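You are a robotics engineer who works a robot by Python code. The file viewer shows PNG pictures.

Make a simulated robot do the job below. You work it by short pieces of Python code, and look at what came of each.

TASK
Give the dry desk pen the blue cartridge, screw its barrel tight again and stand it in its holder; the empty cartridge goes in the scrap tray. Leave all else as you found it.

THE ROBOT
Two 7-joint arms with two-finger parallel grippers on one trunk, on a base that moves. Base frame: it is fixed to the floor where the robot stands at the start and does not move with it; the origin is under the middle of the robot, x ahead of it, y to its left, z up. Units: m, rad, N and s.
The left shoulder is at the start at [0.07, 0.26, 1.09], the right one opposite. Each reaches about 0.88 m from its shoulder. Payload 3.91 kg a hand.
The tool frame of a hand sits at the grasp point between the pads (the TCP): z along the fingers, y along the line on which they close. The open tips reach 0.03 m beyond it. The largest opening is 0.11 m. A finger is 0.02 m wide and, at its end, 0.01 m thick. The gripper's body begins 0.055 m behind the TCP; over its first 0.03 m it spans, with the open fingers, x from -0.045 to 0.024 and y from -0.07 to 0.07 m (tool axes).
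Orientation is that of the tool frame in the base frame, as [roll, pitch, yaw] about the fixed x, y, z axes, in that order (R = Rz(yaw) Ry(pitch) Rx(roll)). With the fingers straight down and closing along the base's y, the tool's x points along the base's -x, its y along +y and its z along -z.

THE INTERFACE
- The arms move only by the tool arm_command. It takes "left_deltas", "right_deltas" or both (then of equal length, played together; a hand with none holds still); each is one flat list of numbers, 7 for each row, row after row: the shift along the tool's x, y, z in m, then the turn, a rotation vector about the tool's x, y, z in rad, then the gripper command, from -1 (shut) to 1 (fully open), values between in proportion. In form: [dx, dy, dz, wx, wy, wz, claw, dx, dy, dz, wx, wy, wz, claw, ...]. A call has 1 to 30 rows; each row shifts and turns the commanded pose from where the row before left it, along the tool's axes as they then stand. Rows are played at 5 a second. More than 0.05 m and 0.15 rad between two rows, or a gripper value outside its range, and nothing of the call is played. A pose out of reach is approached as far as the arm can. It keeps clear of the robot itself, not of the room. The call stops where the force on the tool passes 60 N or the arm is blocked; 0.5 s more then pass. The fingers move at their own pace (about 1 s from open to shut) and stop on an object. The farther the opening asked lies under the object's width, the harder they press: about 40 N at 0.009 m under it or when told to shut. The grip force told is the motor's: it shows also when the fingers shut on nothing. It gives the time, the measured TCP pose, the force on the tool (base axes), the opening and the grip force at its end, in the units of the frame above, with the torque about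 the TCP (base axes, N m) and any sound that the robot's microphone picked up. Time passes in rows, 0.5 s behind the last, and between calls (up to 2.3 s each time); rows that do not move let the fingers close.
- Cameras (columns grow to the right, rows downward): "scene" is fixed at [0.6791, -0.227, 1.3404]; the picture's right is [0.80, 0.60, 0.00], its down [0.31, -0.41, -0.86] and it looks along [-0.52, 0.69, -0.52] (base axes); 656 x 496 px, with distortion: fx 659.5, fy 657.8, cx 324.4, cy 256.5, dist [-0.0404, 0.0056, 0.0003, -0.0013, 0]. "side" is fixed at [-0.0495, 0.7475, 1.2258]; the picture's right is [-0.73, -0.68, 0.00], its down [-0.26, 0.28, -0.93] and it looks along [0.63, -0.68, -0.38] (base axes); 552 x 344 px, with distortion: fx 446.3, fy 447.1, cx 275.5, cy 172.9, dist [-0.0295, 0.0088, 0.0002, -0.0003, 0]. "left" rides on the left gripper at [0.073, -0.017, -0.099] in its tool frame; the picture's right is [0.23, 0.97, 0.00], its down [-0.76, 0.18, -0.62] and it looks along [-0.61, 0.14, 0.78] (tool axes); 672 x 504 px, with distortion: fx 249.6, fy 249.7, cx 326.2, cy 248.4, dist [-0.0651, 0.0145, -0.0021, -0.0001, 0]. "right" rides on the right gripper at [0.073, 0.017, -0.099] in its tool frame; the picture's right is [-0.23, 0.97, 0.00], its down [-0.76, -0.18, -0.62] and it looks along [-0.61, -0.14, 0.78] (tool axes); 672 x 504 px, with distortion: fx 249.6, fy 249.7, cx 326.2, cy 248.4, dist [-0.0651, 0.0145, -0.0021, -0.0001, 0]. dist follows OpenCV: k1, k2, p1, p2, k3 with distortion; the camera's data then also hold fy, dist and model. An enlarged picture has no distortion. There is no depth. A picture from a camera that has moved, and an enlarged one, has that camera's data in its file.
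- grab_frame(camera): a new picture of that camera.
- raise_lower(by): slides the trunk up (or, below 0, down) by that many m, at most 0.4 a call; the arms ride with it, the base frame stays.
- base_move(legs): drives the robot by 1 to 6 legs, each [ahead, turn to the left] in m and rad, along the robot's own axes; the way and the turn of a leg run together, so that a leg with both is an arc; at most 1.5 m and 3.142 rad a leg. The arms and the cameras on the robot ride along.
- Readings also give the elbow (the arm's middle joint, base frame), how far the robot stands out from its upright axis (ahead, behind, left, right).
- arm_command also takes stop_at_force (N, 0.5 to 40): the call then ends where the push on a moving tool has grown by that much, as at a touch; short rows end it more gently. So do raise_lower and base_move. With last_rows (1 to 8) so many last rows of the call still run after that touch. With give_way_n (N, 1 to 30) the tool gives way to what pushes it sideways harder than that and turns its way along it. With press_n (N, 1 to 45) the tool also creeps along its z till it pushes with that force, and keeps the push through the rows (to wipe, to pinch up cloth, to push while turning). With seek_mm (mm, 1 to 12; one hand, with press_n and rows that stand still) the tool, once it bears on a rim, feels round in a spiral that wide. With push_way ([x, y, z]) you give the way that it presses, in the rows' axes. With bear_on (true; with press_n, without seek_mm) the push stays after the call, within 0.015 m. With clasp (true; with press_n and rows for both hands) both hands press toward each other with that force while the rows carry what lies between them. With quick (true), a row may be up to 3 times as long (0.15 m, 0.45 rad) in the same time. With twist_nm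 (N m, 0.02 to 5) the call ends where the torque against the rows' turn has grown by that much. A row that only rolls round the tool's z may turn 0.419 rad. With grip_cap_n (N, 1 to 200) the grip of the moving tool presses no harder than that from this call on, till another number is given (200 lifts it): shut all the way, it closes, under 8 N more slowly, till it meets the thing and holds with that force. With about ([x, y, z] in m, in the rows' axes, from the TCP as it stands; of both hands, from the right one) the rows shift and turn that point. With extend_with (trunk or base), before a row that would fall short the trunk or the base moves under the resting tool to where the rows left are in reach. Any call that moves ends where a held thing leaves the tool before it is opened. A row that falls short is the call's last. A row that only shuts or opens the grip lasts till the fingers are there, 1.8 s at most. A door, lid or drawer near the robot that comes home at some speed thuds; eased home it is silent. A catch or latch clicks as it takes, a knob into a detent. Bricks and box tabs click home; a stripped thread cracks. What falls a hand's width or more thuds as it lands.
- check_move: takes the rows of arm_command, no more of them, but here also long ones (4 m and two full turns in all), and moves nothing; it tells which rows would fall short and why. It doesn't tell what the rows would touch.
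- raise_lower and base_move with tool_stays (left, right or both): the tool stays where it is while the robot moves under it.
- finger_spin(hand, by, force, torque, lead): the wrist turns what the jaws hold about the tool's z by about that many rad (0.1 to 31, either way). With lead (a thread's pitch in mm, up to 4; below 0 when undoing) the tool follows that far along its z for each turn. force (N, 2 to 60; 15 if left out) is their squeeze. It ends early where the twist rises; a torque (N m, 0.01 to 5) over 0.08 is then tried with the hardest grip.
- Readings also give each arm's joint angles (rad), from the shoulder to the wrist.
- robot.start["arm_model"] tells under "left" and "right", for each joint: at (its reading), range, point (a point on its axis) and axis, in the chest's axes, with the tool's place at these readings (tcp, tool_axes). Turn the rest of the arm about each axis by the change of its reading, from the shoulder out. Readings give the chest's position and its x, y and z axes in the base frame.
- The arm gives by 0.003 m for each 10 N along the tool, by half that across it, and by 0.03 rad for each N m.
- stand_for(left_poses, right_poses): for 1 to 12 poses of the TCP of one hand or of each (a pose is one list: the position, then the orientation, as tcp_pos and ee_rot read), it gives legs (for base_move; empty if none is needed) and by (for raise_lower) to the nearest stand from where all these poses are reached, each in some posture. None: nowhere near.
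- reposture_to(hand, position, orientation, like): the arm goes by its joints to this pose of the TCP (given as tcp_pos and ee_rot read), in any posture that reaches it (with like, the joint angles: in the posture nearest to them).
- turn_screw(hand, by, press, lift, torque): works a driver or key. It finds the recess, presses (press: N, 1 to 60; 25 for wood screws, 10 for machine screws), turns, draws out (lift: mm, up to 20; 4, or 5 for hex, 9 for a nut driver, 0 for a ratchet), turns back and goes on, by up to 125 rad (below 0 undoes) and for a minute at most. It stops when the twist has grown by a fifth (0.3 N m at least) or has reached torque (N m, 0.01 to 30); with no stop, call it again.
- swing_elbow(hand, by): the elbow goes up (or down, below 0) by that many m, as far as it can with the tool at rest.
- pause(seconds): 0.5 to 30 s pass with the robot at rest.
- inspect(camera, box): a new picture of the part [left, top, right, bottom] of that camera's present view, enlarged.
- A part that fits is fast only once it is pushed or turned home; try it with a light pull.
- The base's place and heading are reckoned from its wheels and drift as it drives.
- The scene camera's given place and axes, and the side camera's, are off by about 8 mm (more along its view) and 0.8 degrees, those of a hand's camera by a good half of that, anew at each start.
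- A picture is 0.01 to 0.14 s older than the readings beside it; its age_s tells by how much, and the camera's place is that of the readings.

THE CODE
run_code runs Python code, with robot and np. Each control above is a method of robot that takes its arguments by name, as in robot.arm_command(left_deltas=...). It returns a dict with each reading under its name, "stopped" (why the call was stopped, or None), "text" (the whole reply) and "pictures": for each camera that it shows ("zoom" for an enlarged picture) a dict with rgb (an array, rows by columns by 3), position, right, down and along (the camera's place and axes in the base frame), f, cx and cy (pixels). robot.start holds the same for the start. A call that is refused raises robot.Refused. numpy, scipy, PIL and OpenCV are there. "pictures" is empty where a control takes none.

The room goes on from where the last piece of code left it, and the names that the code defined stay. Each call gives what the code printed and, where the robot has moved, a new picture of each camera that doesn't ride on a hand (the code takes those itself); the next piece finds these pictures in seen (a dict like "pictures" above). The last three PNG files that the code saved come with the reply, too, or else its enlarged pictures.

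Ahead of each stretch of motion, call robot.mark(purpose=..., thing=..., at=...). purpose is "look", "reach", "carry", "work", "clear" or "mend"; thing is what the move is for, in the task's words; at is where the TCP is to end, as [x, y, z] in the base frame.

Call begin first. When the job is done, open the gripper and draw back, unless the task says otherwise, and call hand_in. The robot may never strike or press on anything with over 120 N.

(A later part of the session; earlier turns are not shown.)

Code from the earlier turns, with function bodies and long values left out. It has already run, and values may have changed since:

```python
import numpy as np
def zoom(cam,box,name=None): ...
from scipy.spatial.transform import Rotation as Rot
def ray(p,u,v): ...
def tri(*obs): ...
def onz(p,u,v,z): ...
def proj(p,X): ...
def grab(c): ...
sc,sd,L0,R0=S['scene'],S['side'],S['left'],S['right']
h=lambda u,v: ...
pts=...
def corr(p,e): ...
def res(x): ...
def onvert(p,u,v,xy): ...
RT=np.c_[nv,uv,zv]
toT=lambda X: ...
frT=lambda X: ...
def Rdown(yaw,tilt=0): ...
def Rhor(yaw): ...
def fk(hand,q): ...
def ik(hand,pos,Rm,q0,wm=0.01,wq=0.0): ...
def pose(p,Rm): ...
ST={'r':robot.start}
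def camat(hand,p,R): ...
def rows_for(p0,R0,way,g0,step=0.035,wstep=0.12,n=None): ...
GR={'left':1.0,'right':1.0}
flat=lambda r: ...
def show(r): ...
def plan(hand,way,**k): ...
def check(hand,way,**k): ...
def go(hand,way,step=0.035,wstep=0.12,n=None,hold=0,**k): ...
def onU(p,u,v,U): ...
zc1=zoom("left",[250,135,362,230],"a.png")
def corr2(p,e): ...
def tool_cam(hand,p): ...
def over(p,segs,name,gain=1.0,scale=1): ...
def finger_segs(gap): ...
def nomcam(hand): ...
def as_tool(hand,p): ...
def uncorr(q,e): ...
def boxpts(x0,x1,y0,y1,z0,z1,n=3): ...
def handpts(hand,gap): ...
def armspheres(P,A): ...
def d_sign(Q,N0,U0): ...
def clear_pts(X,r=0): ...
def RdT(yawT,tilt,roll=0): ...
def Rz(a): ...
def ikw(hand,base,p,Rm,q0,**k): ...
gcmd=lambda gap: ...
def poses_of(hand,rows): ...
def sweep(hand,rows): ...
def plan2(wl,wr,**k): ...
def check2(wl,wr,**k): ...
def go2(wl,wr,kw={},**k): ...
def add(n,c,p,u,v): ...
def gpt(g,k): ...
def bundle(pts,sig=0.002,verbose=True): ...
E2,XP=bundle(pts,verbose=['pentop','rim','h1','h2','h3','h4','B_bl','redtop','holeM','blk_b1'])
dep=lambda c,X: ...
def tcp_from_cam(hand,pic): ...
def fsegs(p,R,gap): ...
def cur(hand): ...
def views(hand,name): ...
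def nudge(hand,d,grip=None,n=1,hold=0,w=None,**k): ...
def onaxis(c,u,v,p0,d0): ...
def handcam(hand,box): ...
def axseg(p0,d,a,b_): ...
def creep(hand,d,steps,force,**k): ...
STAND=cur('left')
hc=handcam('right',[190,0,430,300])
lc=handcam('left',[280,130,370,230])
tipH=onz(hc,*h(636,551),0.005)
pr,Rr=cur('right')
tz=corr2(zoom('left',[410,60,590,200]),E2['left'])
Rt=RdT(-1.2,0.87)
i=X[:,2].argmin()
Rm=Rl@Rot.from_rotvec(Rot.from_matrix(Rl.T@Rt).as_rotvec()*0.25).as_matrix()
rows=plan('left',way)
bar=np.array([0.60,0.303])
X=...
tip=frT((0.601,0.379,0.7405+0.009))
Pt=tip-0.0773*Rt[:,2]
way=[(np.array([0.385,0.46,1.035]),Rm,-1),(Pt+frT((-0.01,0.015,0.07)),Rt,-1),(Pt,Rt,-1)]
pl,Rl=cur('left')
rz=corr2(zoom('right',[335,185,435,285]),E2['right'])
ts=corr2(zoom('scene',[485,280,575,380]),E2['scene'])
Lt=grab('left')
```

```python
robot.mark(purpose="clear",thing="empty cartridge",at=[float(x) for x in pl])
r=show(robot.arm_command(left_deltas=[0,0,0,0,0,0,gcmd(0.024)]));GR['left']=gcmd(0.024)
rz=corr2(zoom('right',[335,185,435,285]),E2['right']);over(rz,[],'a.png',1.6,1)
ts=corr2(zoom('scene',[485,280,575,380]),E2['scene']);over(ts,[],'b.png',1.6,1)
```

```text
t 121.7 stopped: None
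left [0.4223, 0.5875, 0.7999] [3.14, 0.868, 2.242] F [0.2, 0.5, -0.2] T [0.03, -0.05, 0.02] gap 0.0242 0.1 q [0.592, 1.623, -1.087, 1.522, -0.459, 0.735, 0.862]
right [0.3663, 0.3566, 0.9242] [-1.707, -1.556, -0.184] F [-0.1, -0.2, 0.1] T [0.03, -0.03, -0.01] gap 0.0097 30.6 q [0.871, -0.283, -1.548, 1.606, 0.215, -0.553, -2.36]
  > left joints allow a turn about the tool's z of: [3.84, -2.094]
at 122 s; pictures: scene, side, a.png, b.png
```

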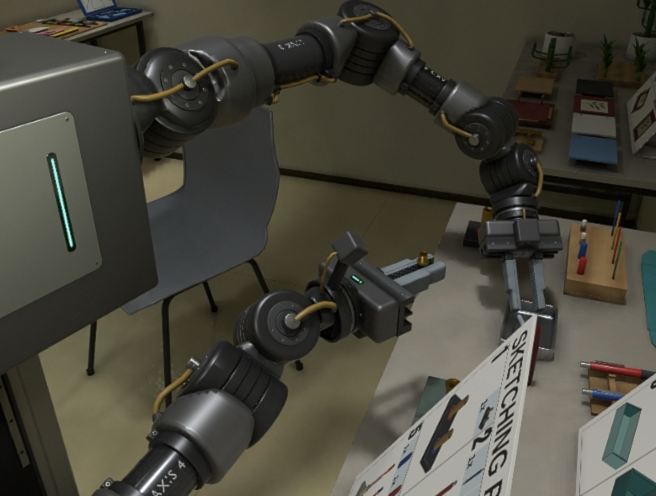

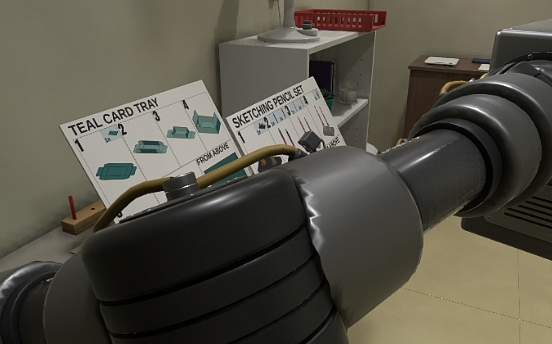

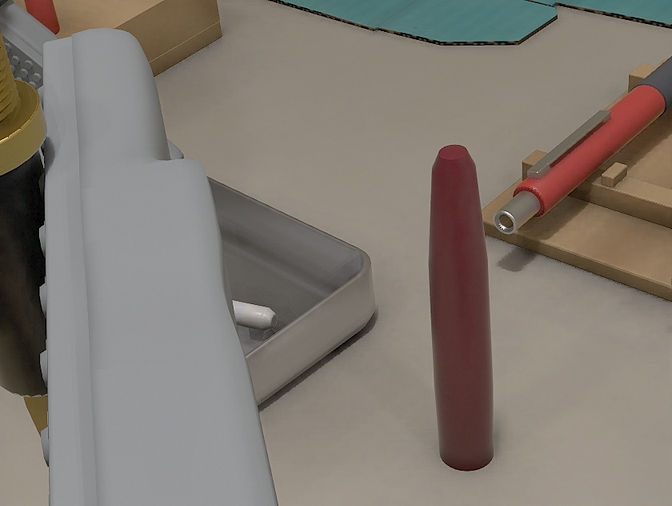

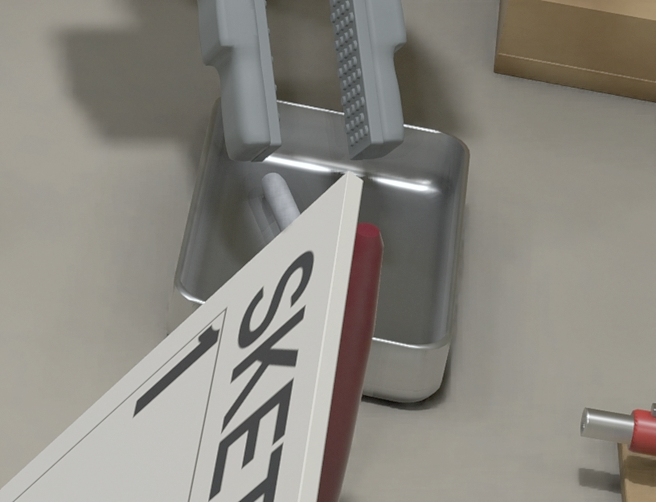

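```python
ZT=0.7405
c1=corr2(zc1,E2['left']);BLtop=onz(c1,226,443,XP['redtop'][2]);print('blue top',toT(BLtop),'hole',toT(onz(c1,247,325,XP['holeM'][2])))
BL=frT((0.9185,0.061,0.8245))
seeds=[[2.0,0.6,-2.2,1.5,-1.0,0.2,2.5],[2.0,0.3,-1.5,1.5,-1.0,0.5,2.0],[-0.9,2.1,0.5,1.5,-1.0,0.3,2.5],[1.2,1.2,-1.6,1.3,-0.8,0.3,2.5]]
def arc(d,t):
    return (d*np.sinc(t/np.pi),d*(1-np.cos(t))/t if abs(t)>1e-6 else 0.,t)
for d,t in[(0.24,0),(0.28,0),(0.32,0),(0.26,-0.25),(0.30,-0.25),(0.3,-0.45)]:
  x,y,th=arc(d,t)
  for zc in(1.33,):
    o=[]
    for yw in(0.7,0,-0.4,-1.2):
        best=None
        for s in seeds:
            q,err,mg,c,P=ikw('left',(x,y,th,zc),BL,RdT(yw,0.07),s)
            if err<1e-3 and (best is None or mg>best[0]):best=(mg,q,c)
        o.append(f"y{yw}: NO" if best is None else f"y{yw}: {best[0]:.2f} {best[1].round(1)} B{best[2]['B']*1e3:.0f} w{best[2]['wall']*1e3:.0f}")
    print(d,t,zc);[print('    ',k) for k in o]
```

```text
blue top [0.9189 0.0604 0.8217] hole [0.918  0.0608 0.7687]
0.24 0 1.33
     y0.7: 0.54 [ 0.7  0.2  0.   0.8 -0.9 -1.4  1.8] B-24 w4
     y0: 0.36 [ 1.2  0.4 -1.6  0.8 -1.1 -0.2  2.2] B22 w8
     y-0.4: 0.42 [ 1.2  0.4 -1.7  0.8 -1.  -0.1  1.9] B24 w8
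     y-1.2: 0.43 [ 1.2  0.4 -1.8  0.8 -1.   0.   1. ] B31 w0
0.28 0 1.33
     y0.7: 0.12 [ 0.9  0.5 -1.   0.9 -1.3 -0.6  2.8] B24 w4
     y0: 0.36 [ 1.1  0.6 -1.6  1.1 -1.1 -0.2  2.4] B24 w10
     y-0.4: 0.42 [ 1.2  0.6 -1.7  1.1 -1.  -0.2  2. ] B25 w10
     y-1.2: 0.45 [ 1.2  0.6 -1.8  1.1 -1.  -0.1  1.2] B32 w2
0.32 0 1.33
     y0.7: 0.00 [ 0.9  0.6 -1.1  1.2 -1.4 -0.6  3. ] B26 w-1
     y0: 0.35 [ 1.1  0.6 -1.6  1.3 -1.1 -0.3  2.5] B25 w12
     y-0.4: 0.42 [ 1.2  0.7 -1.7  1.3 -1.  -0.3  2.1] B27 w11
     y-1.2: 0.45 [ 1.2  0.7 -1.7  1.3 -1.  -0.2  1.3] B34 w3
0.26 -0.25 1.33
     y0.7: 0.13 [ 0.7  0.9 -0.9  1.2 -1.3 -0.5  2.9] B25 w5
     y0: 0.40 [ 1.   1.  -1.4  1.3 -1.1 -0.3  2.3] B24 w10
     y-0.4: 0.48 [ 1.   1.  -1.6  1.3 -1.  -0.2  2. ] B25 w9
     y-1.2: 0.50 [ 1.1  1.  -1.6  1.2 -1.  -0.1  1.2] B32 w2
0.3 -0.25 1.33
     y0.7: 0.01 [ 0.7  0.9 -0.9  1.4 -1.3 -0.5  3. ] B26 w2
     y0: 0.40 [ 0.9  1.  -1.4  1.4 -1.1 -0.3  2.4] B24 w11
     y-0.4: 0.49 [ 1.   1.1 -1.5  1.4 -1.  -0.3  2. ] B26 w10
     y-1.2: 0.52 [ 1.   1.1 -1.6  1.4 -0.9 -0.2  1.2] B33 w2
0.3 -0.45 1.33
     y0.7: 0.10 [ 0.1  1.1 -0.3  1.4 -1.3 -0.5  2.9] B25 w5
     y0: 0.47 [ 0.2  1.3 -0.7  1.5 -1.  -0.3  2.3] B23 w10
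     y-0.4: 0.60 [ 0.5  1.3 -1.1  1.5 -0.9 -0.2  2. ] B25 w9
     y-1.2: 0.65 [ 0.6  1.3 -1.3  1.5 -0.8 -0.1  1.2] B32 w2
at 122 s; pictures: none, as the robot has not moved
```

```python
WORK_H=cur('right')
robot.mark(purpose="reach",thing="blue cartridge",at=[float(x) for x in BL])
r=show(robot.raise_lower(by=0.25));print(r['left_elbow'],r['right_elbow'],r['chest position'],r['robot x, y, heading'])
L3=grab('left');over(L3,[],'a.png',1.4,1)
```

```text
t 125.5 stopped: None
left [0.4222, 0.588, 1.0498] [3.141, 0.867, 2.243] F [-0.2, -0.2, -0.5] T [0.01, -0.01, 0.01] gap 0.0242 0.0 q [0.567, 1.627, -1.061, 1.522, -0.459, 0.738, 0.864]
right [0.3668, 0.3584, 1.174] [-1.743, -1.556, -0.147] F [0.9, 0.1, 1.1] T [-0.02, 0.03, -0.01] gap 0.0098 30.1 q [0.874, -0.283, -1.543, 1.609, 0.211, -0.559, -2.358]
[0.0854, 0.6389, 1.3433] [0.3416, -0.122, 1.1128] [-0.0004, 0.0008, 1.3406] [-0.0042, 0.0011, -0.004]
at 125 s; pictures: scene, side, a.png
```

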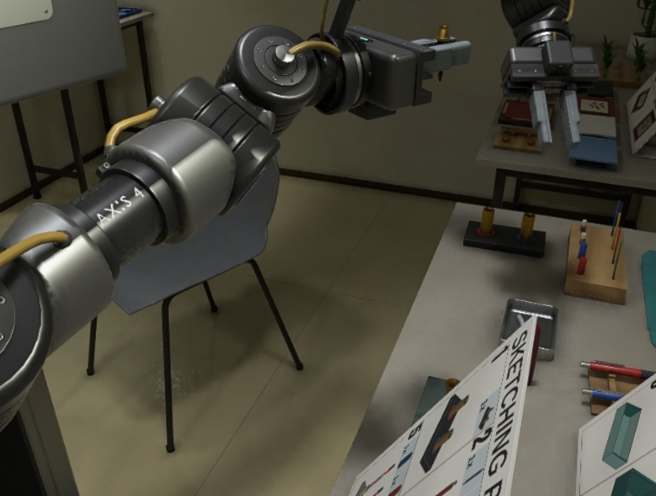

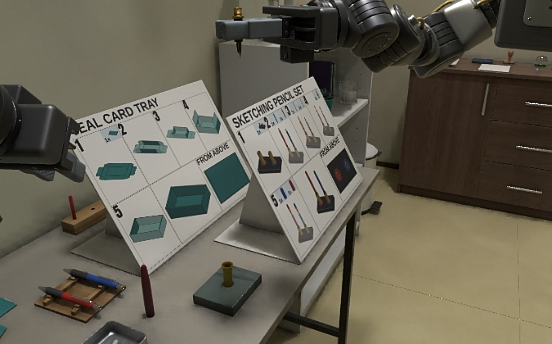

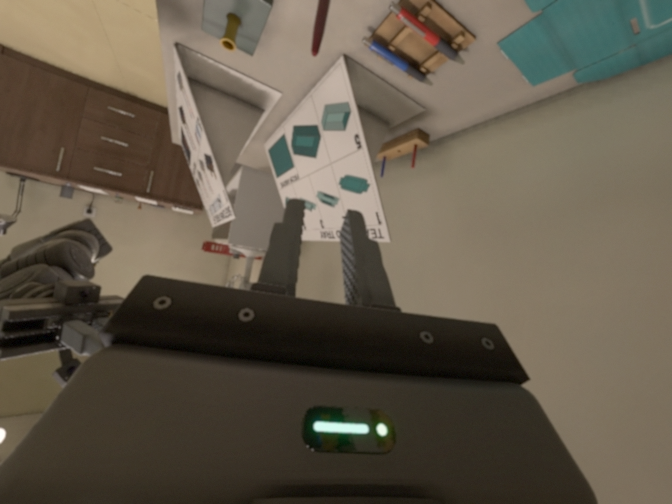

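```python
csd=corr2(sd,E2['side']);print('elbow underside',onvert(csd,418,78,(0.3416,-0.122)))
z3a=zoom('left',[350,90,450,190]);over(z3a,[],'a.png',1.6,2)
z3b=zoom('left',[160,30,440,260]);over(z3b,[],'b.png',1.6,2)
z3c=zoom('side',[45,65,245,235]);over(z3c,[],'c.png',1.6,2)
```

```text
elbow underside [ 0.3549 -0.1158  1.0508]
at 125 s; pictures: a.png, b.png, c.png
```

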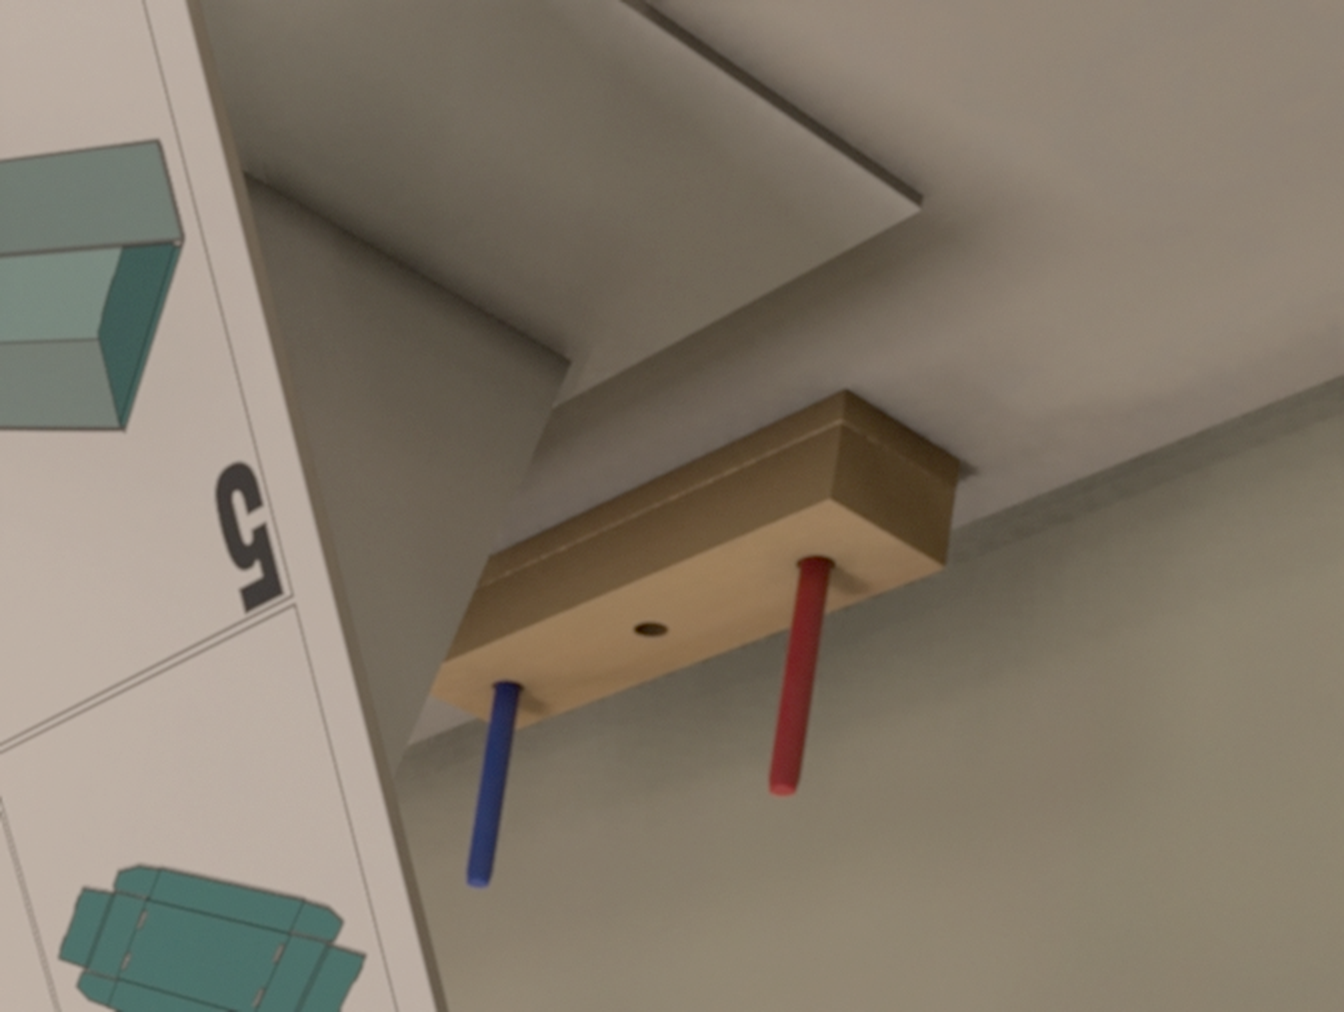

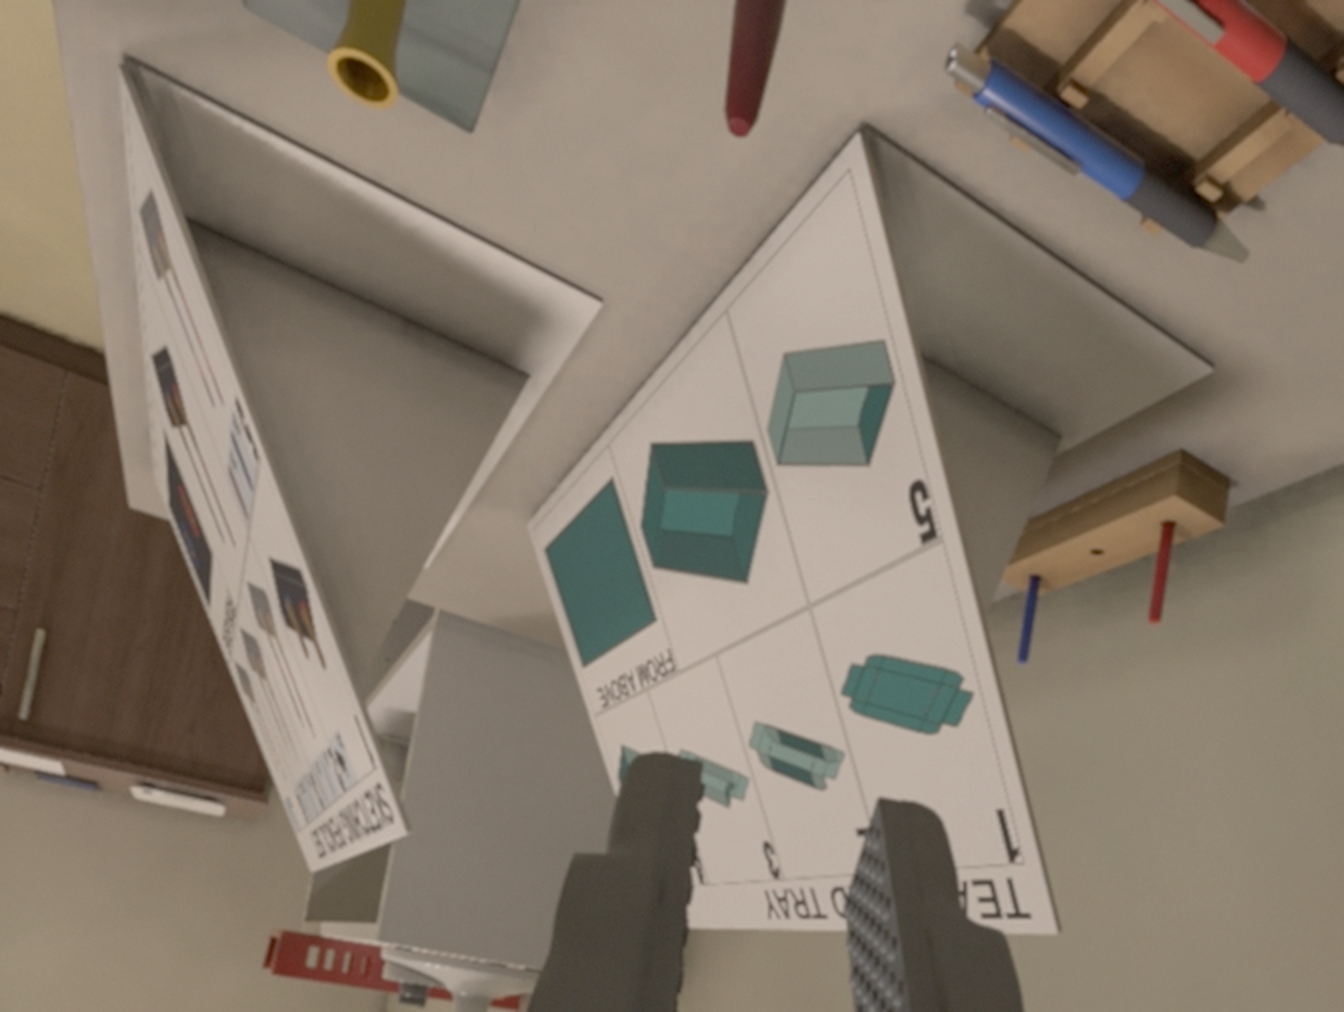

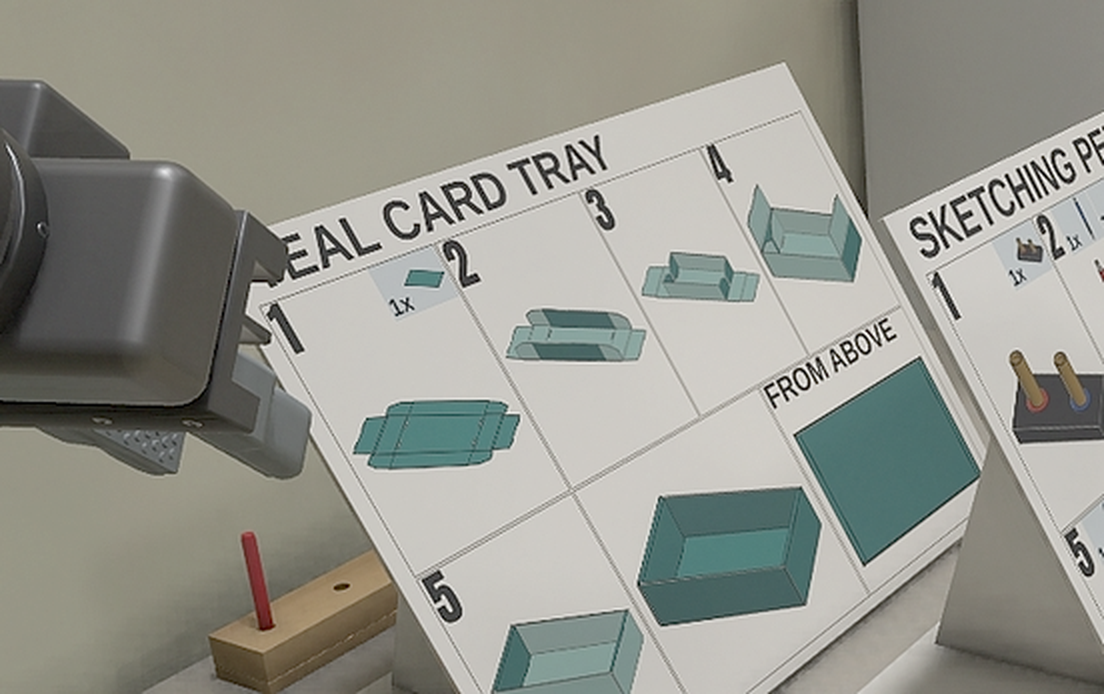

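```python
for n,q in dict(blk_b1=(846,390),blk_t1=(831,499),blk_t2=(945,567),holeR=(816,562),holeM=(651,629),redtop=(783,790),bluetop=(478,883),holeB=(508,686),B_back=(921,206),gusB=(571,361)).items():add(n,'left',z3a,*q)
for n,q in dict(B_tl=(1056,932),B_bl=(861,135),A_tl=(406,830),rim=(363,76),A_back=(602,300)).items():add(n,'left',z3b,*q)
add('B_tl','side',sd,120,250)
pts['bluetop'].append(('left',zc1,226,443));pts['holeB'].append(('left',zc1,247,325))
E2,XP=bundle(pts,verbose=['rim','B_bl','B_tl','B_back','redtop','bluetop','holeR','holeM','holeB','blk_b1','blk_t2']);print(E2)
ca=corr2(z3a,E2['left']);cb=corr2(z3b,E2['left'])
print('back edge',[toT(onz(ca,*h(*q),ZT)) for q in[(1340,378),(960,527),(410,748)]])
print('barrel top',onz(cb,*h(740,126),ZT+0.0985),STAND[0])
robot.mark(purpose="reach",thing="blue cartridge",at=[float(x) for x in BL])
r=show(robot.base_move(legs=[[0.27,0.0]]));print(r['left_elbow'],r['right_elbow'],r['chest position'],r['robot x, y, heading'],r['chest axes'])
L4=grab('left');over(L4,[],'a.png',1.4,2)
```

```text
grip [ 0.0096  0.0278  0.0236 -0.0662  0.0462  0.0253  0.0249  0.0067 -0.0902
  0.0008] [ 0.5  0.4  1.2 -2.3 -0.2 -0.3  0.  -0.8 -0.3  0.5  0.9  0.3  1.  -0.
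  0.8  2.7  0.3  0.9 -0.6 -0.2 -0.2  0.9  0.3 -0.3 -0.1 -0.4  0.2 -1.
 -0.4 -0.8 -0.5  0.4  0.3  0.1  0.1  0.2  0.1  0.3  0.7 -1.  -0.1  0.4]
B_bl [0.5681 0.4226 0.7454] [0.6685 0.2334 0.7454] [-0.3 -0.9 -0.3 -0.3 -0.5 -0.1  0.3  0.8 -0.9  0.5  0.4  0.4 -0.6 -0.6
  1.3 -0.7]
B_back [0.7532 0.4773 0.7422] [0.8614 0.2302 0.7422] [-0.1 -0.9 -0.2  0.3 -0.   0.   0.2  0.7]
blk_b1 [0.8078 0.4401 0.7401] [0.9024 0.1784 0.7401] [-0.1  0.   0.1  0.   0.1 -0. ]
blk_t2 [0.8443 0.4522 0.7659] [0.9409 0.179  0.7659] [-0.1  0.   0.1 -0.3  0.1 -0.2]
holeR [0.832  0.4269 0.7656] [0.9216 0.1586 0.7656] [-0.  -0.   0.1  0.3  0.1  0.2]
holeM [0.8463 0.3787 0.766 ] [0.9209 0.1083 0.766 ] [-0.  -0.1  0.3  0.1  0.2  0.2]
redtop [0.833  0.4266 0.8196] [0.9225 0.158  0.8196] [ 0.1 -0.1  0.2 -0.1  0.1  0.1]
rim [0.43   0.3492 0.7976] [0.5148 0.2046 0.7976] [ 0.1 -1.1  0.2 -0.  -0.5 -0.2 -0.2 -0.6  2.6  0.8]
bluetop [0.8614 0.3297 0.8199] [0.9206 0.0571 0.8199] [ 0. -0. -0.  0.]
holeB [0.8607 0.3298 0.766 ] [0.92   0.0573 0.766 ] [-0.1  0.2  0.1 -0.2]
B_tl [0.7074 0.4669 1.0069] [0.8147 0.234  1.0069] [0.2 0.3 0.4 0.4]
{'scene': array([-0.0057, -0.0023,  0.0174,  0.0003, -0.0021,  0.001 ]), 'side': array([-0.0028,  0.0044, -0.0006, -0.0085,  0.0042,  0.0024]), 'left': array([ 0.0014, -0.0007, -0.0089,  0.0058,  0.0006,  0.0108]), 'right': array([0.0027, 0.0008, 0.007 , 0.0029, 0.0007, 0.0037])}
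back edge [array([0.966 , 0.2514, 0.7405]), array([0.9651, 0.1603, 0.7405]), array([ 0.9657, -0.0408,  0.7405])]
barrel top [0.4766 0.4748 0.839 ] [0.4811 0.4699 0.7951]
t 127.5 stopped: None
left [0.6984, 0.5842, 1.0509] [3.137, 0.871, 2.235] F [-0.8, 0.2, 0.0] T [0.0, -0.02, 0.01] gap 0.0242 0.2 q [0.567, 1.628, -1.061, 1.525, -0.457, 0.737, 0.866]
right [0.6399, 0.3552, 1.1759] [-1.693, -1.561, -0.201] F [0.1, 0.1, -0.1] T [-0.01, 0.0, 0.0] gap 0.0097 30.5 q [0.873, -0.283, -1.543, 1.611, 0.211, -0.56, -2.36]
[0.363, 0.6382, 1.3422] [0.6193, -0.1285, 1.1136] [0.2727, -0.0021, 1.3394] [0.2716, 0.0007, -0.004] [[1.0, -0.0028, 0.0022], [0.0028, 1.0, -0.0003], [-0.0022, 0.0003, 1.0]]
at 128 s; pictures: scene, side, a.png
```

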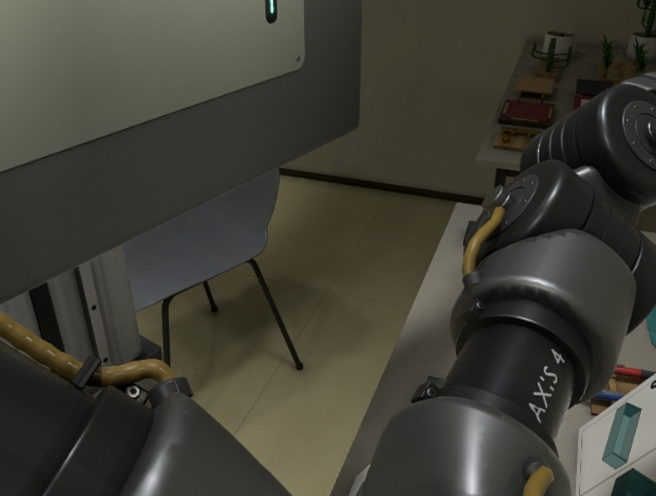

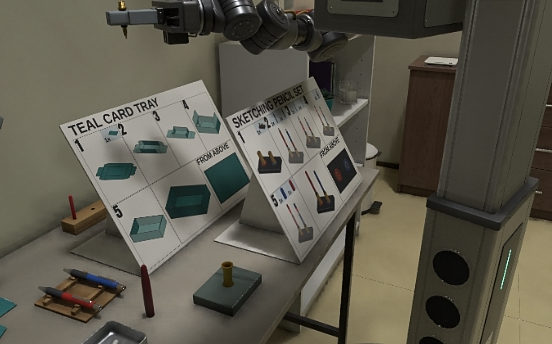

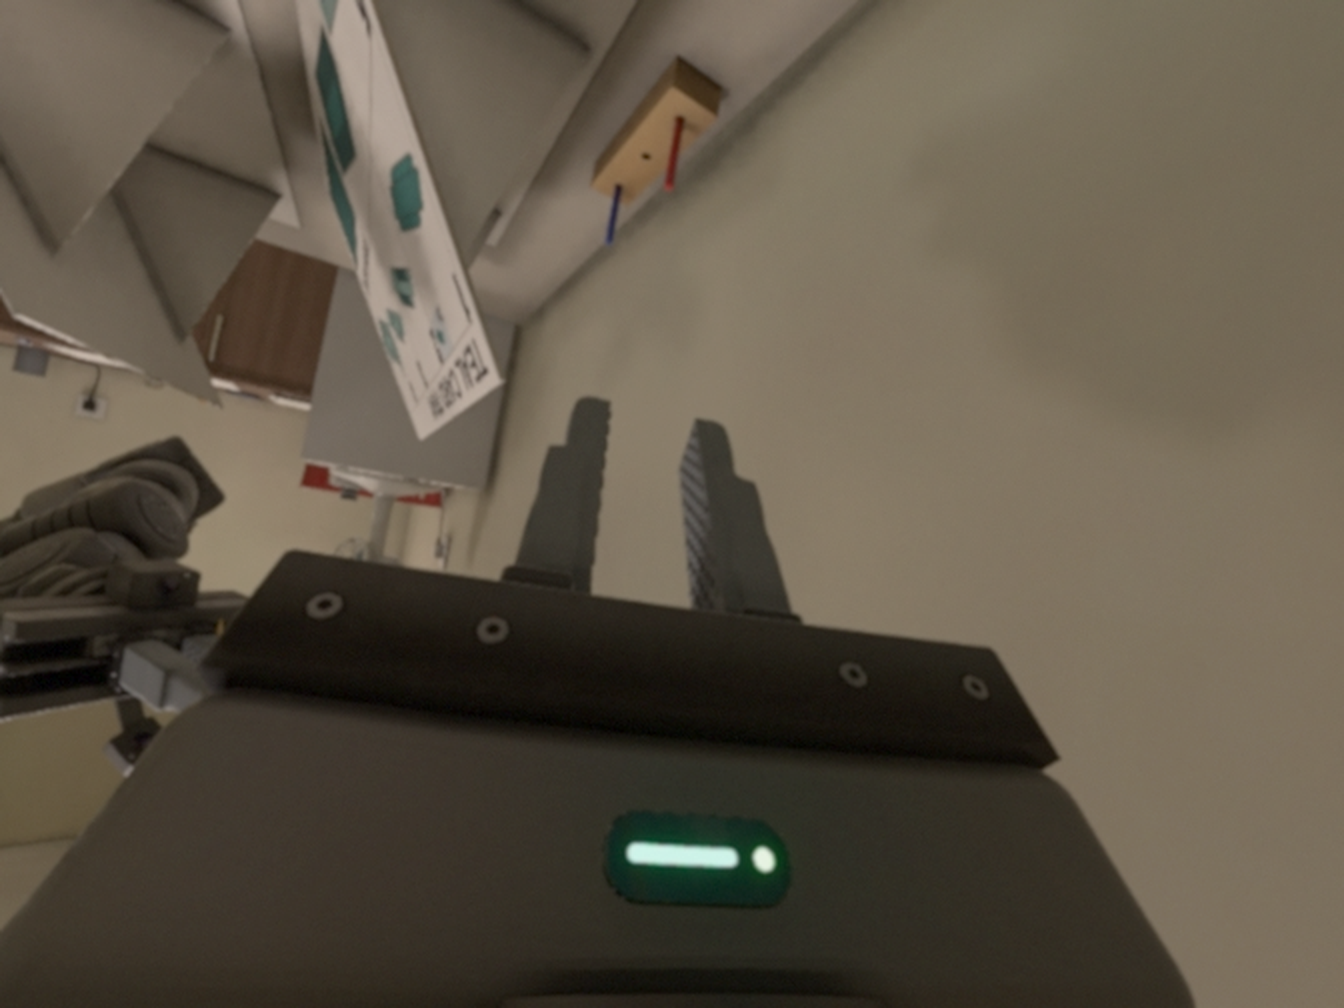

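```python
z4a=zoom('left',[275,20,385,130]);c4a=corr2(z4a,E2['left'])
marks=['blk_b1','blk_t1','blk_t2','holeR','holeM','holeB','redtop','bluetop','gusB','B_tl']
over(c4a,[[XP[n]] for n in marks],'a.png',1.6,2)
z4b=zoom('left',[170,130,290,290]);c4b=corr2(z4b,E2['left']);over(c4b,[[XP['B_tl']]],'b.png',1.8,2)
z4c=zoom('side',[200,0,330,90]);over(z4c,[],'c.png',1.8,2)
```

```text
at 128 s; pictures: a.png, b.png, c.png
```

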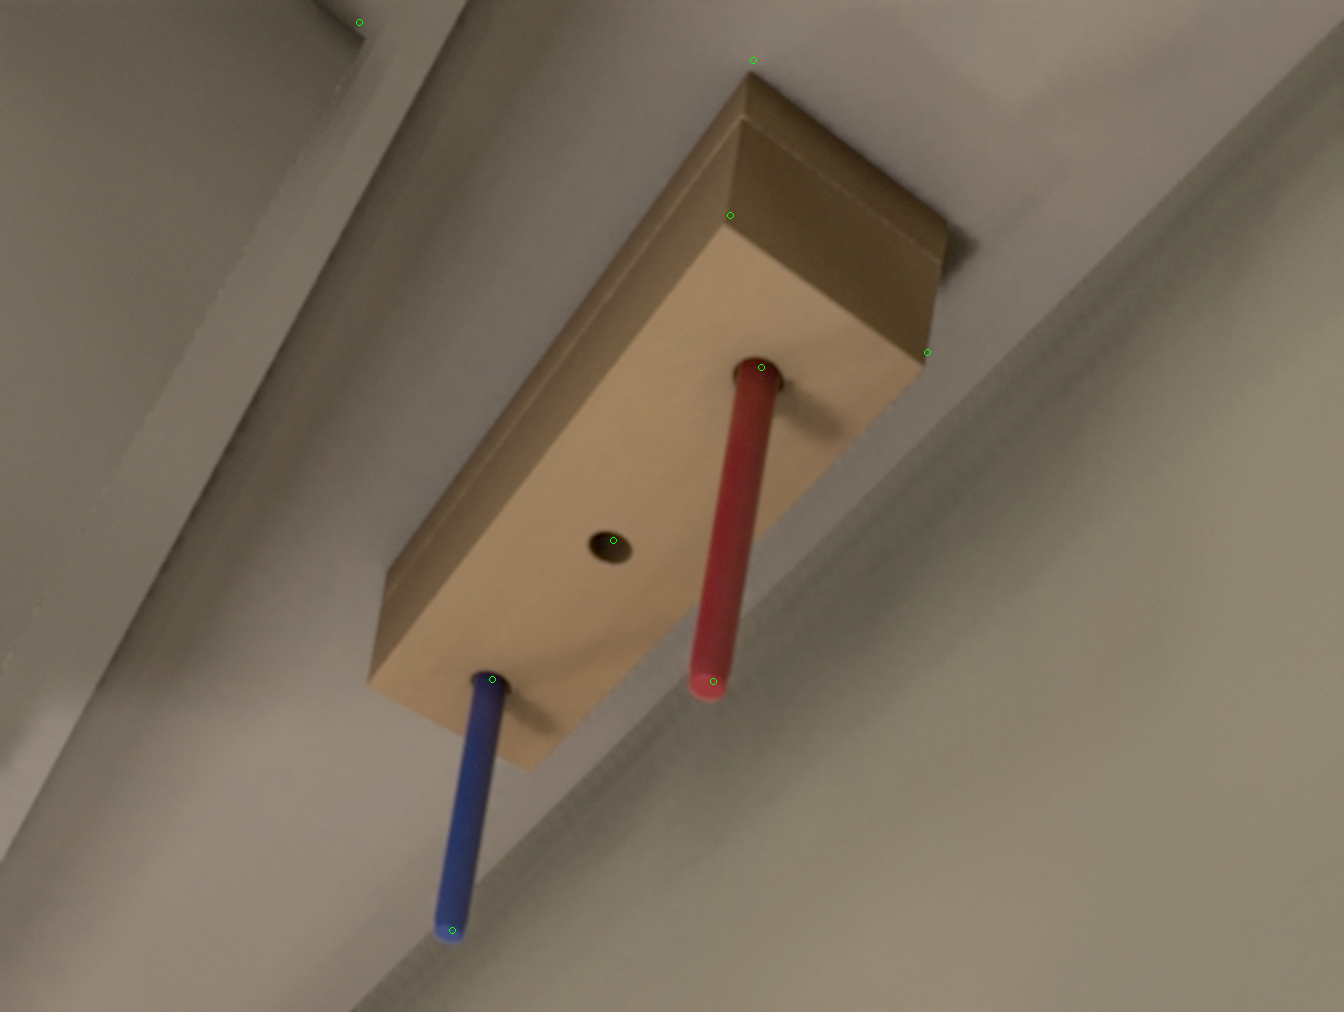

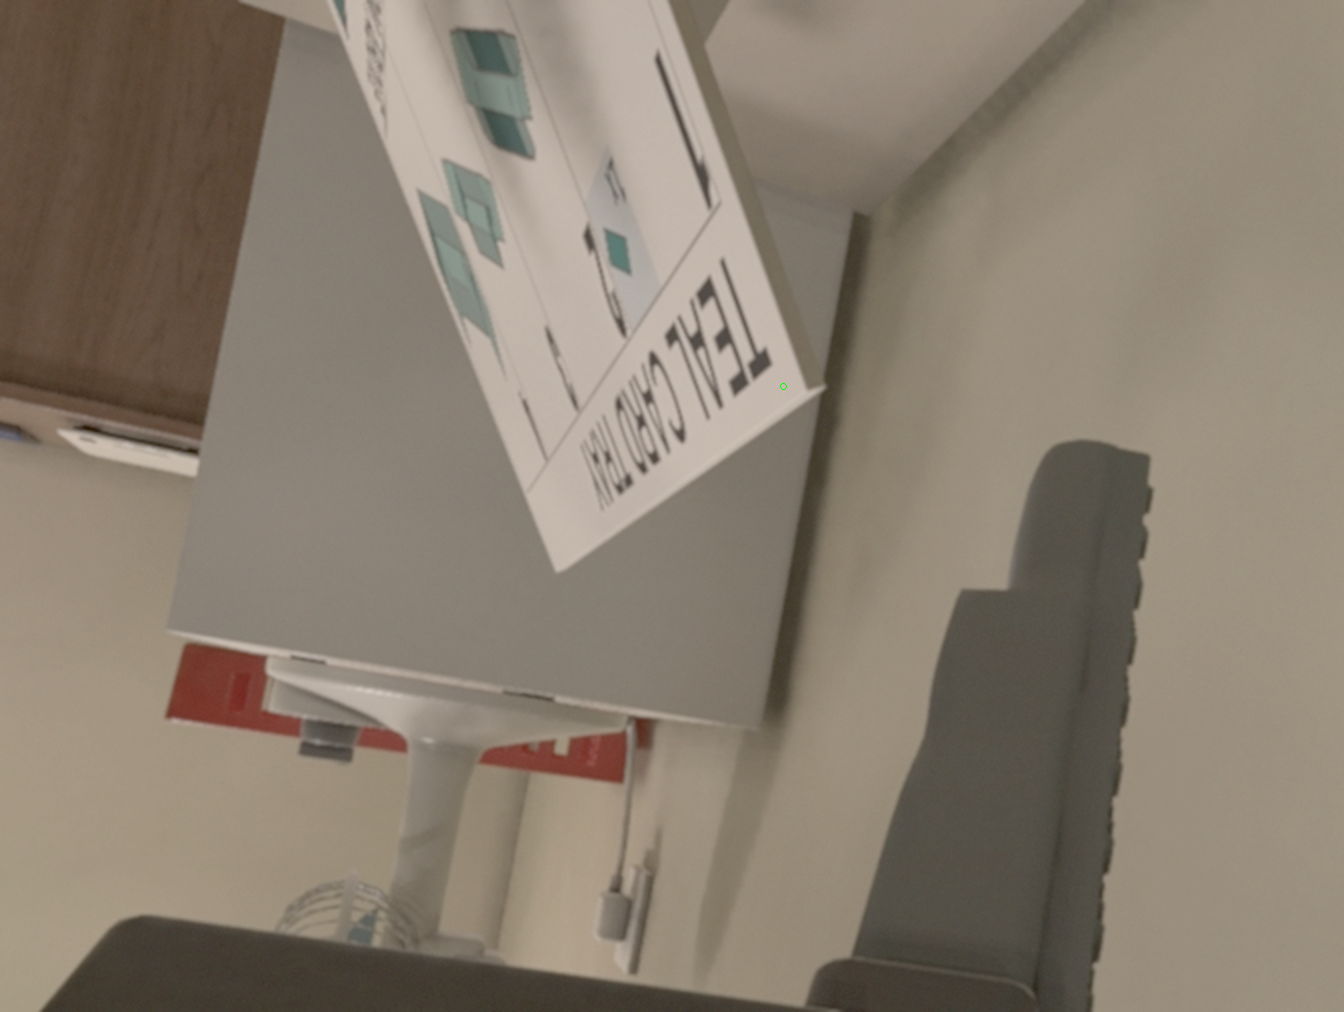

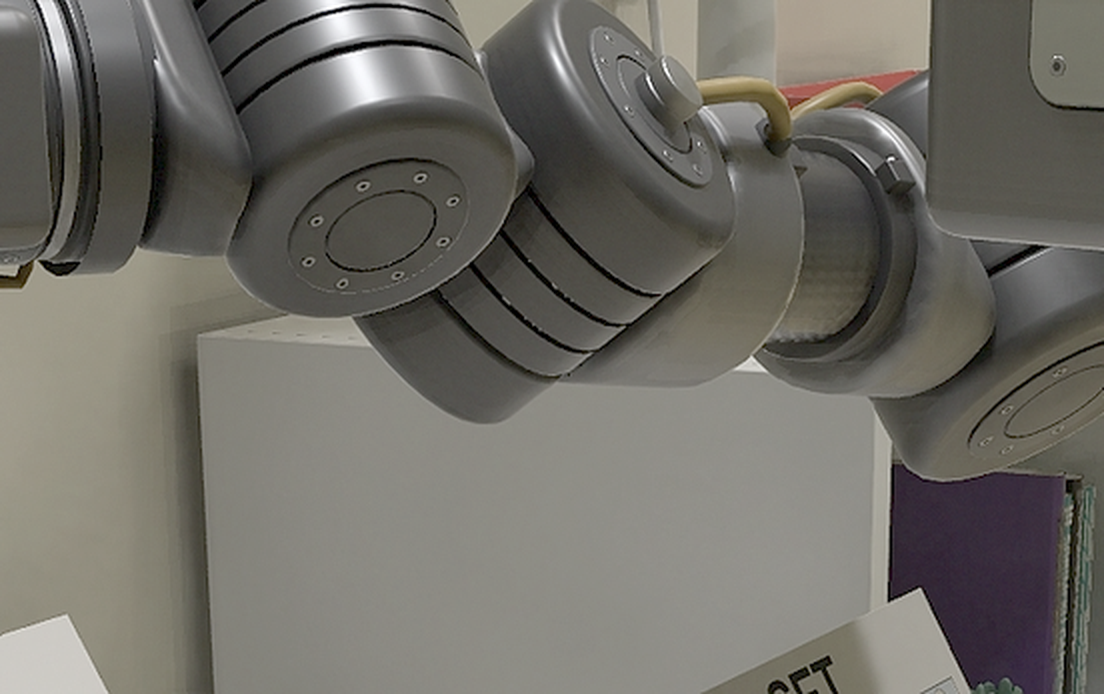

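```python
c4c=corr2(z4c,E2['side'])
X,e=tri((c4b,*h(760,727)),(c4c,*h(198,337)));print('shelf back corner',toT(X),e)
best=min(((tri((c4b,*h(u,v)),(c4c,*h(655,20)))) for u,v in[(631,740),(630,770),(627,800),(624,830),(620,860)]),key=lambda t:t[1].sum());print('cable',toT(best[0]),best[1]);Uc=toT(best[0])[1]
for dU in(0,0.04):print('socket back',onU(c4b,*h(653,870),Uc+dU),onU(c4b,*h(638,972),Uc+dU))
print('table back edge',[toT(onz(c4b,*h(*q),ZT)) for q in[(1085,0),(870,215)]],[toT(onz(c4a,*h(*q),ZT)) for q in[(1340,25),(352,1010)]])
print('sign top',onU(c4b,*h(808,391),0.234),onU(c4b,*h(825,385),0.234),onU(c4b,*h(558,572),-0.208))
print('blue',toT(onz(c4a,*h(450,933),0.82)),toT(onz(c4a,*h(490,686),0.766)),'red',toT(onz(c4a,*h(709,687),0.82)))
print('hole dia',45/2/c4a['f']*dep(c4a,XP['holeM']))
```

```text
shelf back corner [ 0.9576 -0.5031  1.0536] [0.0013 0.0013]
cable [ 0.9424 -0.9185  1.1592] [0.0058 0.0058]
socket back [ 0.9688 -0.9185  1.1841] [ 0.9714 -0.9185  1.271 ]
socket back [ 0.9633 -0.8785  1.1804] [ 0.9657 -0.8785  1.2648]
table back edge [array([ 0.9632, -0.1269,  0.7405]), array([ 0.9601, -0.4595,  0.7405])] [array([0.9672, 0.237 , 0.7405]), array([ 0.9637, -0.142 ,  0.7405])]
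sign top [0.8181 0.234  1.0066] [0.8204 0.234  1.0051] [ 0.8152 -0.208   1.0061]
blue [0.9205 0.0561 0.82  ] [0.9205 0.0551 0.766 ] red [0.9223 0.1569 0.82  ]
hole dia 0.00841767214895066
at 128 s; pictures: none, as the robot has not moved
```

```python
WALL=0.979
def d_sign(Q,N0,U0):
    a=np.array([N0+0.001,0.743]);b=np.array([N0+0.150,1.006]);d=b-a
    t=np.clip(((Q[:,[0,2]]-a)@d)/(d@d),0,1);e=np.linalg.norm(Q[:,[0,2]]-a-t[:,None]*d,axis=1)
    du=np.maximum(0,np.maximum(Q[:,1]-U0,U0-0.442-Q[:,1]));out=np.hypot(e,du)-0.002
    for Ug in(U0-0.085,U0-0.357):
        a2=np.array([N0+0.18,0.743]);b2=np.array([N0+0.12,0.95]);n2=np.array([b2[1]-a2[1],a2[0]-b2[0]]);n2/=np.linalg.norm(n2)
        n1=np.array([-d[1],d[0]])/np.linalg.norm(d)
        e2=np.maximum(0,np.maximum((Q[:,[0,2]]-a2)@n2,(Q[:,[0,2]]-a)@n1));e2=np.maximum(e2,Q[:,2]-0.95)
        out=np.minimum(out,np.hypot(e2,Q[:,1]-Ug)-0.002)
    return out
def cyl(c,a,r,hl):
    u=np.cross(a,[0.3,0.5,0.8]);u/=np.linalg.norm(u);v=np.cross(a,u)
    return np.array([c+a*t+r*(np.cos(x)*u+np.sin(x)*v) for t in np.linspace(-hl,hl,5) for x in np.linspace(0,6.28,20)])
def armpts(P,A):
    f=P[3]-P[4];Lf=np.linalg.norm(f);f/=Lf;u=P[1]-P[3];Lu=np.linalg.norm(u);u/=Lu
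    return np.r_[cyl(P[5],A[5],0.04,0.04),cyl(P[4],A[4],0.04,0.047),cyl(P[4]+f*Lf/2,f,0.045,Lf/2),cyl(P[3],A[3],0.048,0.055),cyl(P[3]+u*Lu/2,u,0.055,Lu/2)]
def chest():
    return np.array(ST['r']['chest position']),np.array(ST['r']['chest axes']).T
def armnow(hand,q=None):
    C,B=chest();_,_,P,A=fk(hand,ST['r'][hand+'_joint angles'] if q is None else q);return armpts(P@B.T+C,A@B.T),P@B.T+C
from scipy.spatial import cKDTree
def simulate(hand,rows,other=None,q=None,extra=None):
    C,B=chest();q=np.array(ST['r'][hand+'_joint angles']) if q is None else q
    for p,R,g in poses_of(hand,rows):
        q,err,mg,_=ik(hand,B.T@(p-C),B.T@R,q,wm=0.003,wq=0.002)
        Xa,P=armnow(hand,q);Xh=p+handpts(hand,max(g,0.008))@R.T
        if extra is not None:Xh=np.r_[Xh,p+extra@R.T]
        ca,ch=clear_pts(Xa),clear_pts(Xh);Q=Xh@RT
        red=np.hypot(np.maximum(0,np.linalg.norm(Q[:,:2]-[0.9223,0.157],axis=1)-0.004),np.maximum(0,Q[:,2]-0.82)).min()
        do=cKDTree(other).query(np.r_[Xa,Xh])[0].min() if other is not None else 9
        print(toT(p).round(3),f"hand B{ch['B']*1e3:.0f} w{ch['wall']*1e3:.0f} red{red*1e3:.0f} | arm B{ca['B']*1e3:.0f} A{ca['A']*1e3:.0f} w{ca['wall']*1e3:.0f} other{do*1e3:.0f} err{err*1e3:.1f}",q.round(2))
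    return q
BLT=np.array([0.9205,0.0565,0.82])
for yw in(-0.5,-0.7,-0.9):
  for tl in(0.08,0.14):
    o=[]
    for z in(0.824,0.848):
        Rm=RdT(yw,tl);p=frT((0.9205,0.0565,z))-Rm[:,2]*0.012+[0,0,-0.012];c=clear_pts(p+handpts('left',0.026)@Rm.T);o.append((round(c['B']*1e3),round(c['wall']*1e3)))
    print(yw,tl,o)
pr,Rr=cur('right');Hback=pr-0.15*Rr[:,2]
other=Hback+handpts('right',0.01)@Rr.T
g=gcmd(0.026);Rs=RdT(-1.35,0.1);Rg=RdT(-0.7,0.12)
way=[(frT((0.893,0.34,0.90)),Rs,g),(frT((0.90,0.29,0.865)),Rs,g),(frT((0.90,0.115,0.862)),Rs,g),(frT((0.902,0.072,0.83)),Rg,g),(frT((0.9195,0.0575,0.824)),Rg,g)]
qq=simulate('left',plan('left',way,step=0.03),other)
```

```text
-0.5 0.08 [(24, 15), (12, 15)]
-0.5 0.14 [(22, 19), (10, 19)]
-0.7 0.08 [(29, 7), (17, 7)]
-0.7 0.14 [(28, 11), (16, 11)]
-0.9 0.08 [(38, 2), (26, 2)]
-0.9 0.14 [(30, 5), (26, 5)]
[0.844 0.349 1.04 ] hand B85 w90 red272 | arm B253 A329 w128 other187 err0.0 [ 0.59  1.59 -1.03  1.5  -0.59  0.69  0.79]
[0.852 0.347 1.017] hand B83 w79 red253 | arm B235 A329 w115 other186 err0.0 [ 0.67  1.51 -1.01  1.45 -0.8   0.56  0.68]
[0.86  0.346 0.994] hand B89 w69 red234 | arm B215 A324 w101 other184 err0.0 [ 0.77  1.43 -1.05  1.39 -0.95  0.44  0.6 ]
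[0.868 0.344 0.971] hand B97 w58 red216 | arm B193 A318 w87 other184 err0.0 [ 0.88  1.36 -1.15  1.34 -1.04  0.32  0.56]
[0.876 0.343 0.949] hand B90 w47 red201 | arm B170 A313 w72 other183 err0.0 [ 1.    1.29 -1.29  1.28 -1.08  0.23  0.55]
[0.884 0.342 0.926] hand B84 w37 red188 | arm B147 A309 w57 other184 err0.0 [ 1.09  1.21 -1.44  1.22 -1.09  0.15  0.55]
[0.892 0.34  0.903] hand B82 w27 red178 | arm B124 A302 w41 other185 err0.0 [ 1.16  1.12 -1.59  1.14 -1.09  0.1   0.55]
[0.896 0.32  0.886] hand B64 w23 red153 | arm B99 A293 w35 other184 err0.0 [ 1.17  1.07 -1.64  1.13 -1.05  0.08  0.6 ]
[0.899 0.296 0.869] hand B50 w19 red126 | arm B74 A284 w31 other178 err0.0 [ 1.15  1.02 -1.66  1.12 -1.02  0.07  0.64]
[0.9   0.268 0.865] hand B40 w18 red98 | arm B52 A279 w29 other175 err0.0 [ 1.16  0.98 -1.67  1.16 -1.01  0.04  0.71]
[0.9   0.238 0.864] hand B36 w18 red70 | arm B36 A275 w27 other172 err0.0 [ 1.17  0.95 -1.68  1.2  -1.01  0.01  0.77]
[0.9   0.209 0.864] hand B33 w18 red43 | arm B32 A271 w24 other169 err0.0 [ 1.18  0.91 -1.69  1.23 -1.02 -0.02  0.84]
[0.9   0.179 0.863] hand B33 w18 red21 | arm B32 A267 w22 other161 err0.0 [ 1.19  0.86 -1.7   1.25 -1.02 -0.04  0.9 ]
[0.9   0.15  0.863] hand B33 w18 red16 | arm B32 A262 w21 other152 err0.0 [ 1.21  0.81 -1.71  1.26 -1.03 -0.06  0.96]
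[0.9   0.12  0.862] hand B33 w18 red26 | arm B31 A257 w19 other143 err0.0 [ 1.22  0.76 -1.73  1.26 -1.03 -0.07  1.01]
[0.9   0.109 0.857] hand B29 w18 red32 | arm B27 A253 w21 other139 err0.0 [ 1.21  0.74 -1.72  1.25 -1.02 -0.09  1.12]
[0.901 0.101 0.851] hand B23 w18 red36 | arm B22 A248 w23 other135 err0.0 [ 1.19  0.72 -1.71  1.25 -1.01 -0.12  1.24]
[0.901 0.093 0.846] hand B18 w20 red42 | arm B18 A242 w24 other132 err0.0 [ 1.17  0.7  -1.69  1.24 -1.   -0.14  1.36]
[0.901 0.085 0.84 ] hand B9 w22 red45 | arm B15 A236 w26 other129 err0.0 [ 1.15  0.68 -1.68  1.23 -1.   -0.17  1.48]
[0.902 0.077 0.834] hand B10 w24 red50 | arm B11 A229 w27 other125 err0.0 [ 1.14  0.66 -1.66  1.21 -1.   -0.2   1.59]
[0.909 0.067 0.828] hand B17 w20 red58 | arm B15 A220 w22 other118 err0.0 [ 1.13  0.62 -1.65  1.15 -0.99 -0.2   1.66]
[0.92  0.057 0.824] hand B28 w9 red67 | arm B26 A212 w13 other105 err0.0 [ 1.13  0.58 -1.66  1.07 -0.99 -0.17  1.63]
at 128 s; pictures: none, as the robot has not moved
```

```python
C,B=chest()
def clr(p,Rm,q0,gap=0.026):
    q,err,mg,_=ik('left',B.T@(p-C),B.T@Rm,q0,wm=0.003,wq=0.002);ca=clear_pts(armnow('left',q)[0]);ch=clear_pts(p+handpts('left',gap)@Rm.T)
    return np.array([ch['B'],ch['wall'],ca['B'],ca['wall']])*1e3
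def grasp_tcp(Rm,top,ov=0.034):
    # the cartridge's axis crosses the tool's z in the middle of the pads' overlap
    zc=0.0275-ov/2;return frT(top)-[0,0,ov/2]-Rm[:,2]*zc
for yw in(-0.4,-0.55,-0.7):
  for tl in(0.06,0.10,0.14):
    Rm=RdT(yw,tl);p=grasp_tcp(Rm,BLT);print(yw,tl,toT(p),clr(p,Rm,qq).round(),clr(p+[0,0,0.021],Rm,qq).round())
for z in(0.812,0.835,0.86):
  for yw in(-0.6,-0.8,-1.0,-1.2,-1.4):
    Rm=RdT(yw,0.1);b_=max(((clr(frT((N,0.07,z)),Rm,qq),N) for N in np.arange(0.895,0.925,0.004)),key=lambda t:t[0].min());print(z,yw,round(b_[1],3),b_[0].round())
```

```text
-0.4 0.06 [0.9199 0.0567 0.8135] [29. 14. 32.  4.] [18. 14. 34.  3.]
-0.4 0.1 [0.9195 0.0569 0.8134] [27. 16. 25. 12.] [17. 16. 26. 11.]
-0.4 0.14 [0.9192 0.0571 0.8134] [26. 19. 18. 19.] [15. 19. 19. 18.]
-0.55 0.06 [0.92   0.0568 0.8135] [31. 11. 33.  4.] [20. 11. 35.  3.]
-0.55 0.1 [0.9196 0.057  0.8134] [29. 14. 26. 11.] [19. 14. 28. 10.]
-0.55 0.14 [0.9193 0.0573 0.8134] [28. 16. 20. 19.] [18. 16. 21. 18.]
-0.7 0.06 [0.92   0.0569 0.8135] [35.  6. 34.  4.] [25.  6. 36.  3.]
-0.7 0.1 [0.9197 0.0572 0.8134] [32.  8. 28. 11.] [24.  8. 29. 10.]
-0.7 0.14 [0.9194 0.0574 0.8134] [27. 10. 22. 17.] [23. 10. 23. 16.]
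0.812 -0.6 0.911 [21. 20. 18. 19.]
0.812 -0.8 0.907 [16. 18. 17. 21.]
0.812 -1.0 0.907 [15. 14. 20. 19.]
0.812 -1.2 0.903 [28. 15. 19. 20.]
0.812 -1.4 0.899 [42. 20. 19. 20.]
0.835 -0.6 0.915 [16. 16. 24. 14.]
0.835 -0.8 0.907 [16. 18. 19. 20.]
0.835 -1.0 0.903 [18. 18. 18. 21.]
0.835 -1.2 0.899 [30. 19. 17. 22.]
0.835 -1.4 0.899 [46. 20. 21. 20.]
0.86 -0.6 0.919 [ 7. 12. 36. 11.]
0.86 -0.8 0.915 [11. 10. 35. 13.]
0.86 -1.0 0.907 [15. 14. 31. 17.]
0.86 -1.2 0.899 [22. 19. 28. 22.]
0.86 -1.4 0.895 [31. 24. 27. 23.]
at 128 s; pictures: none, as the robot has not moved
```

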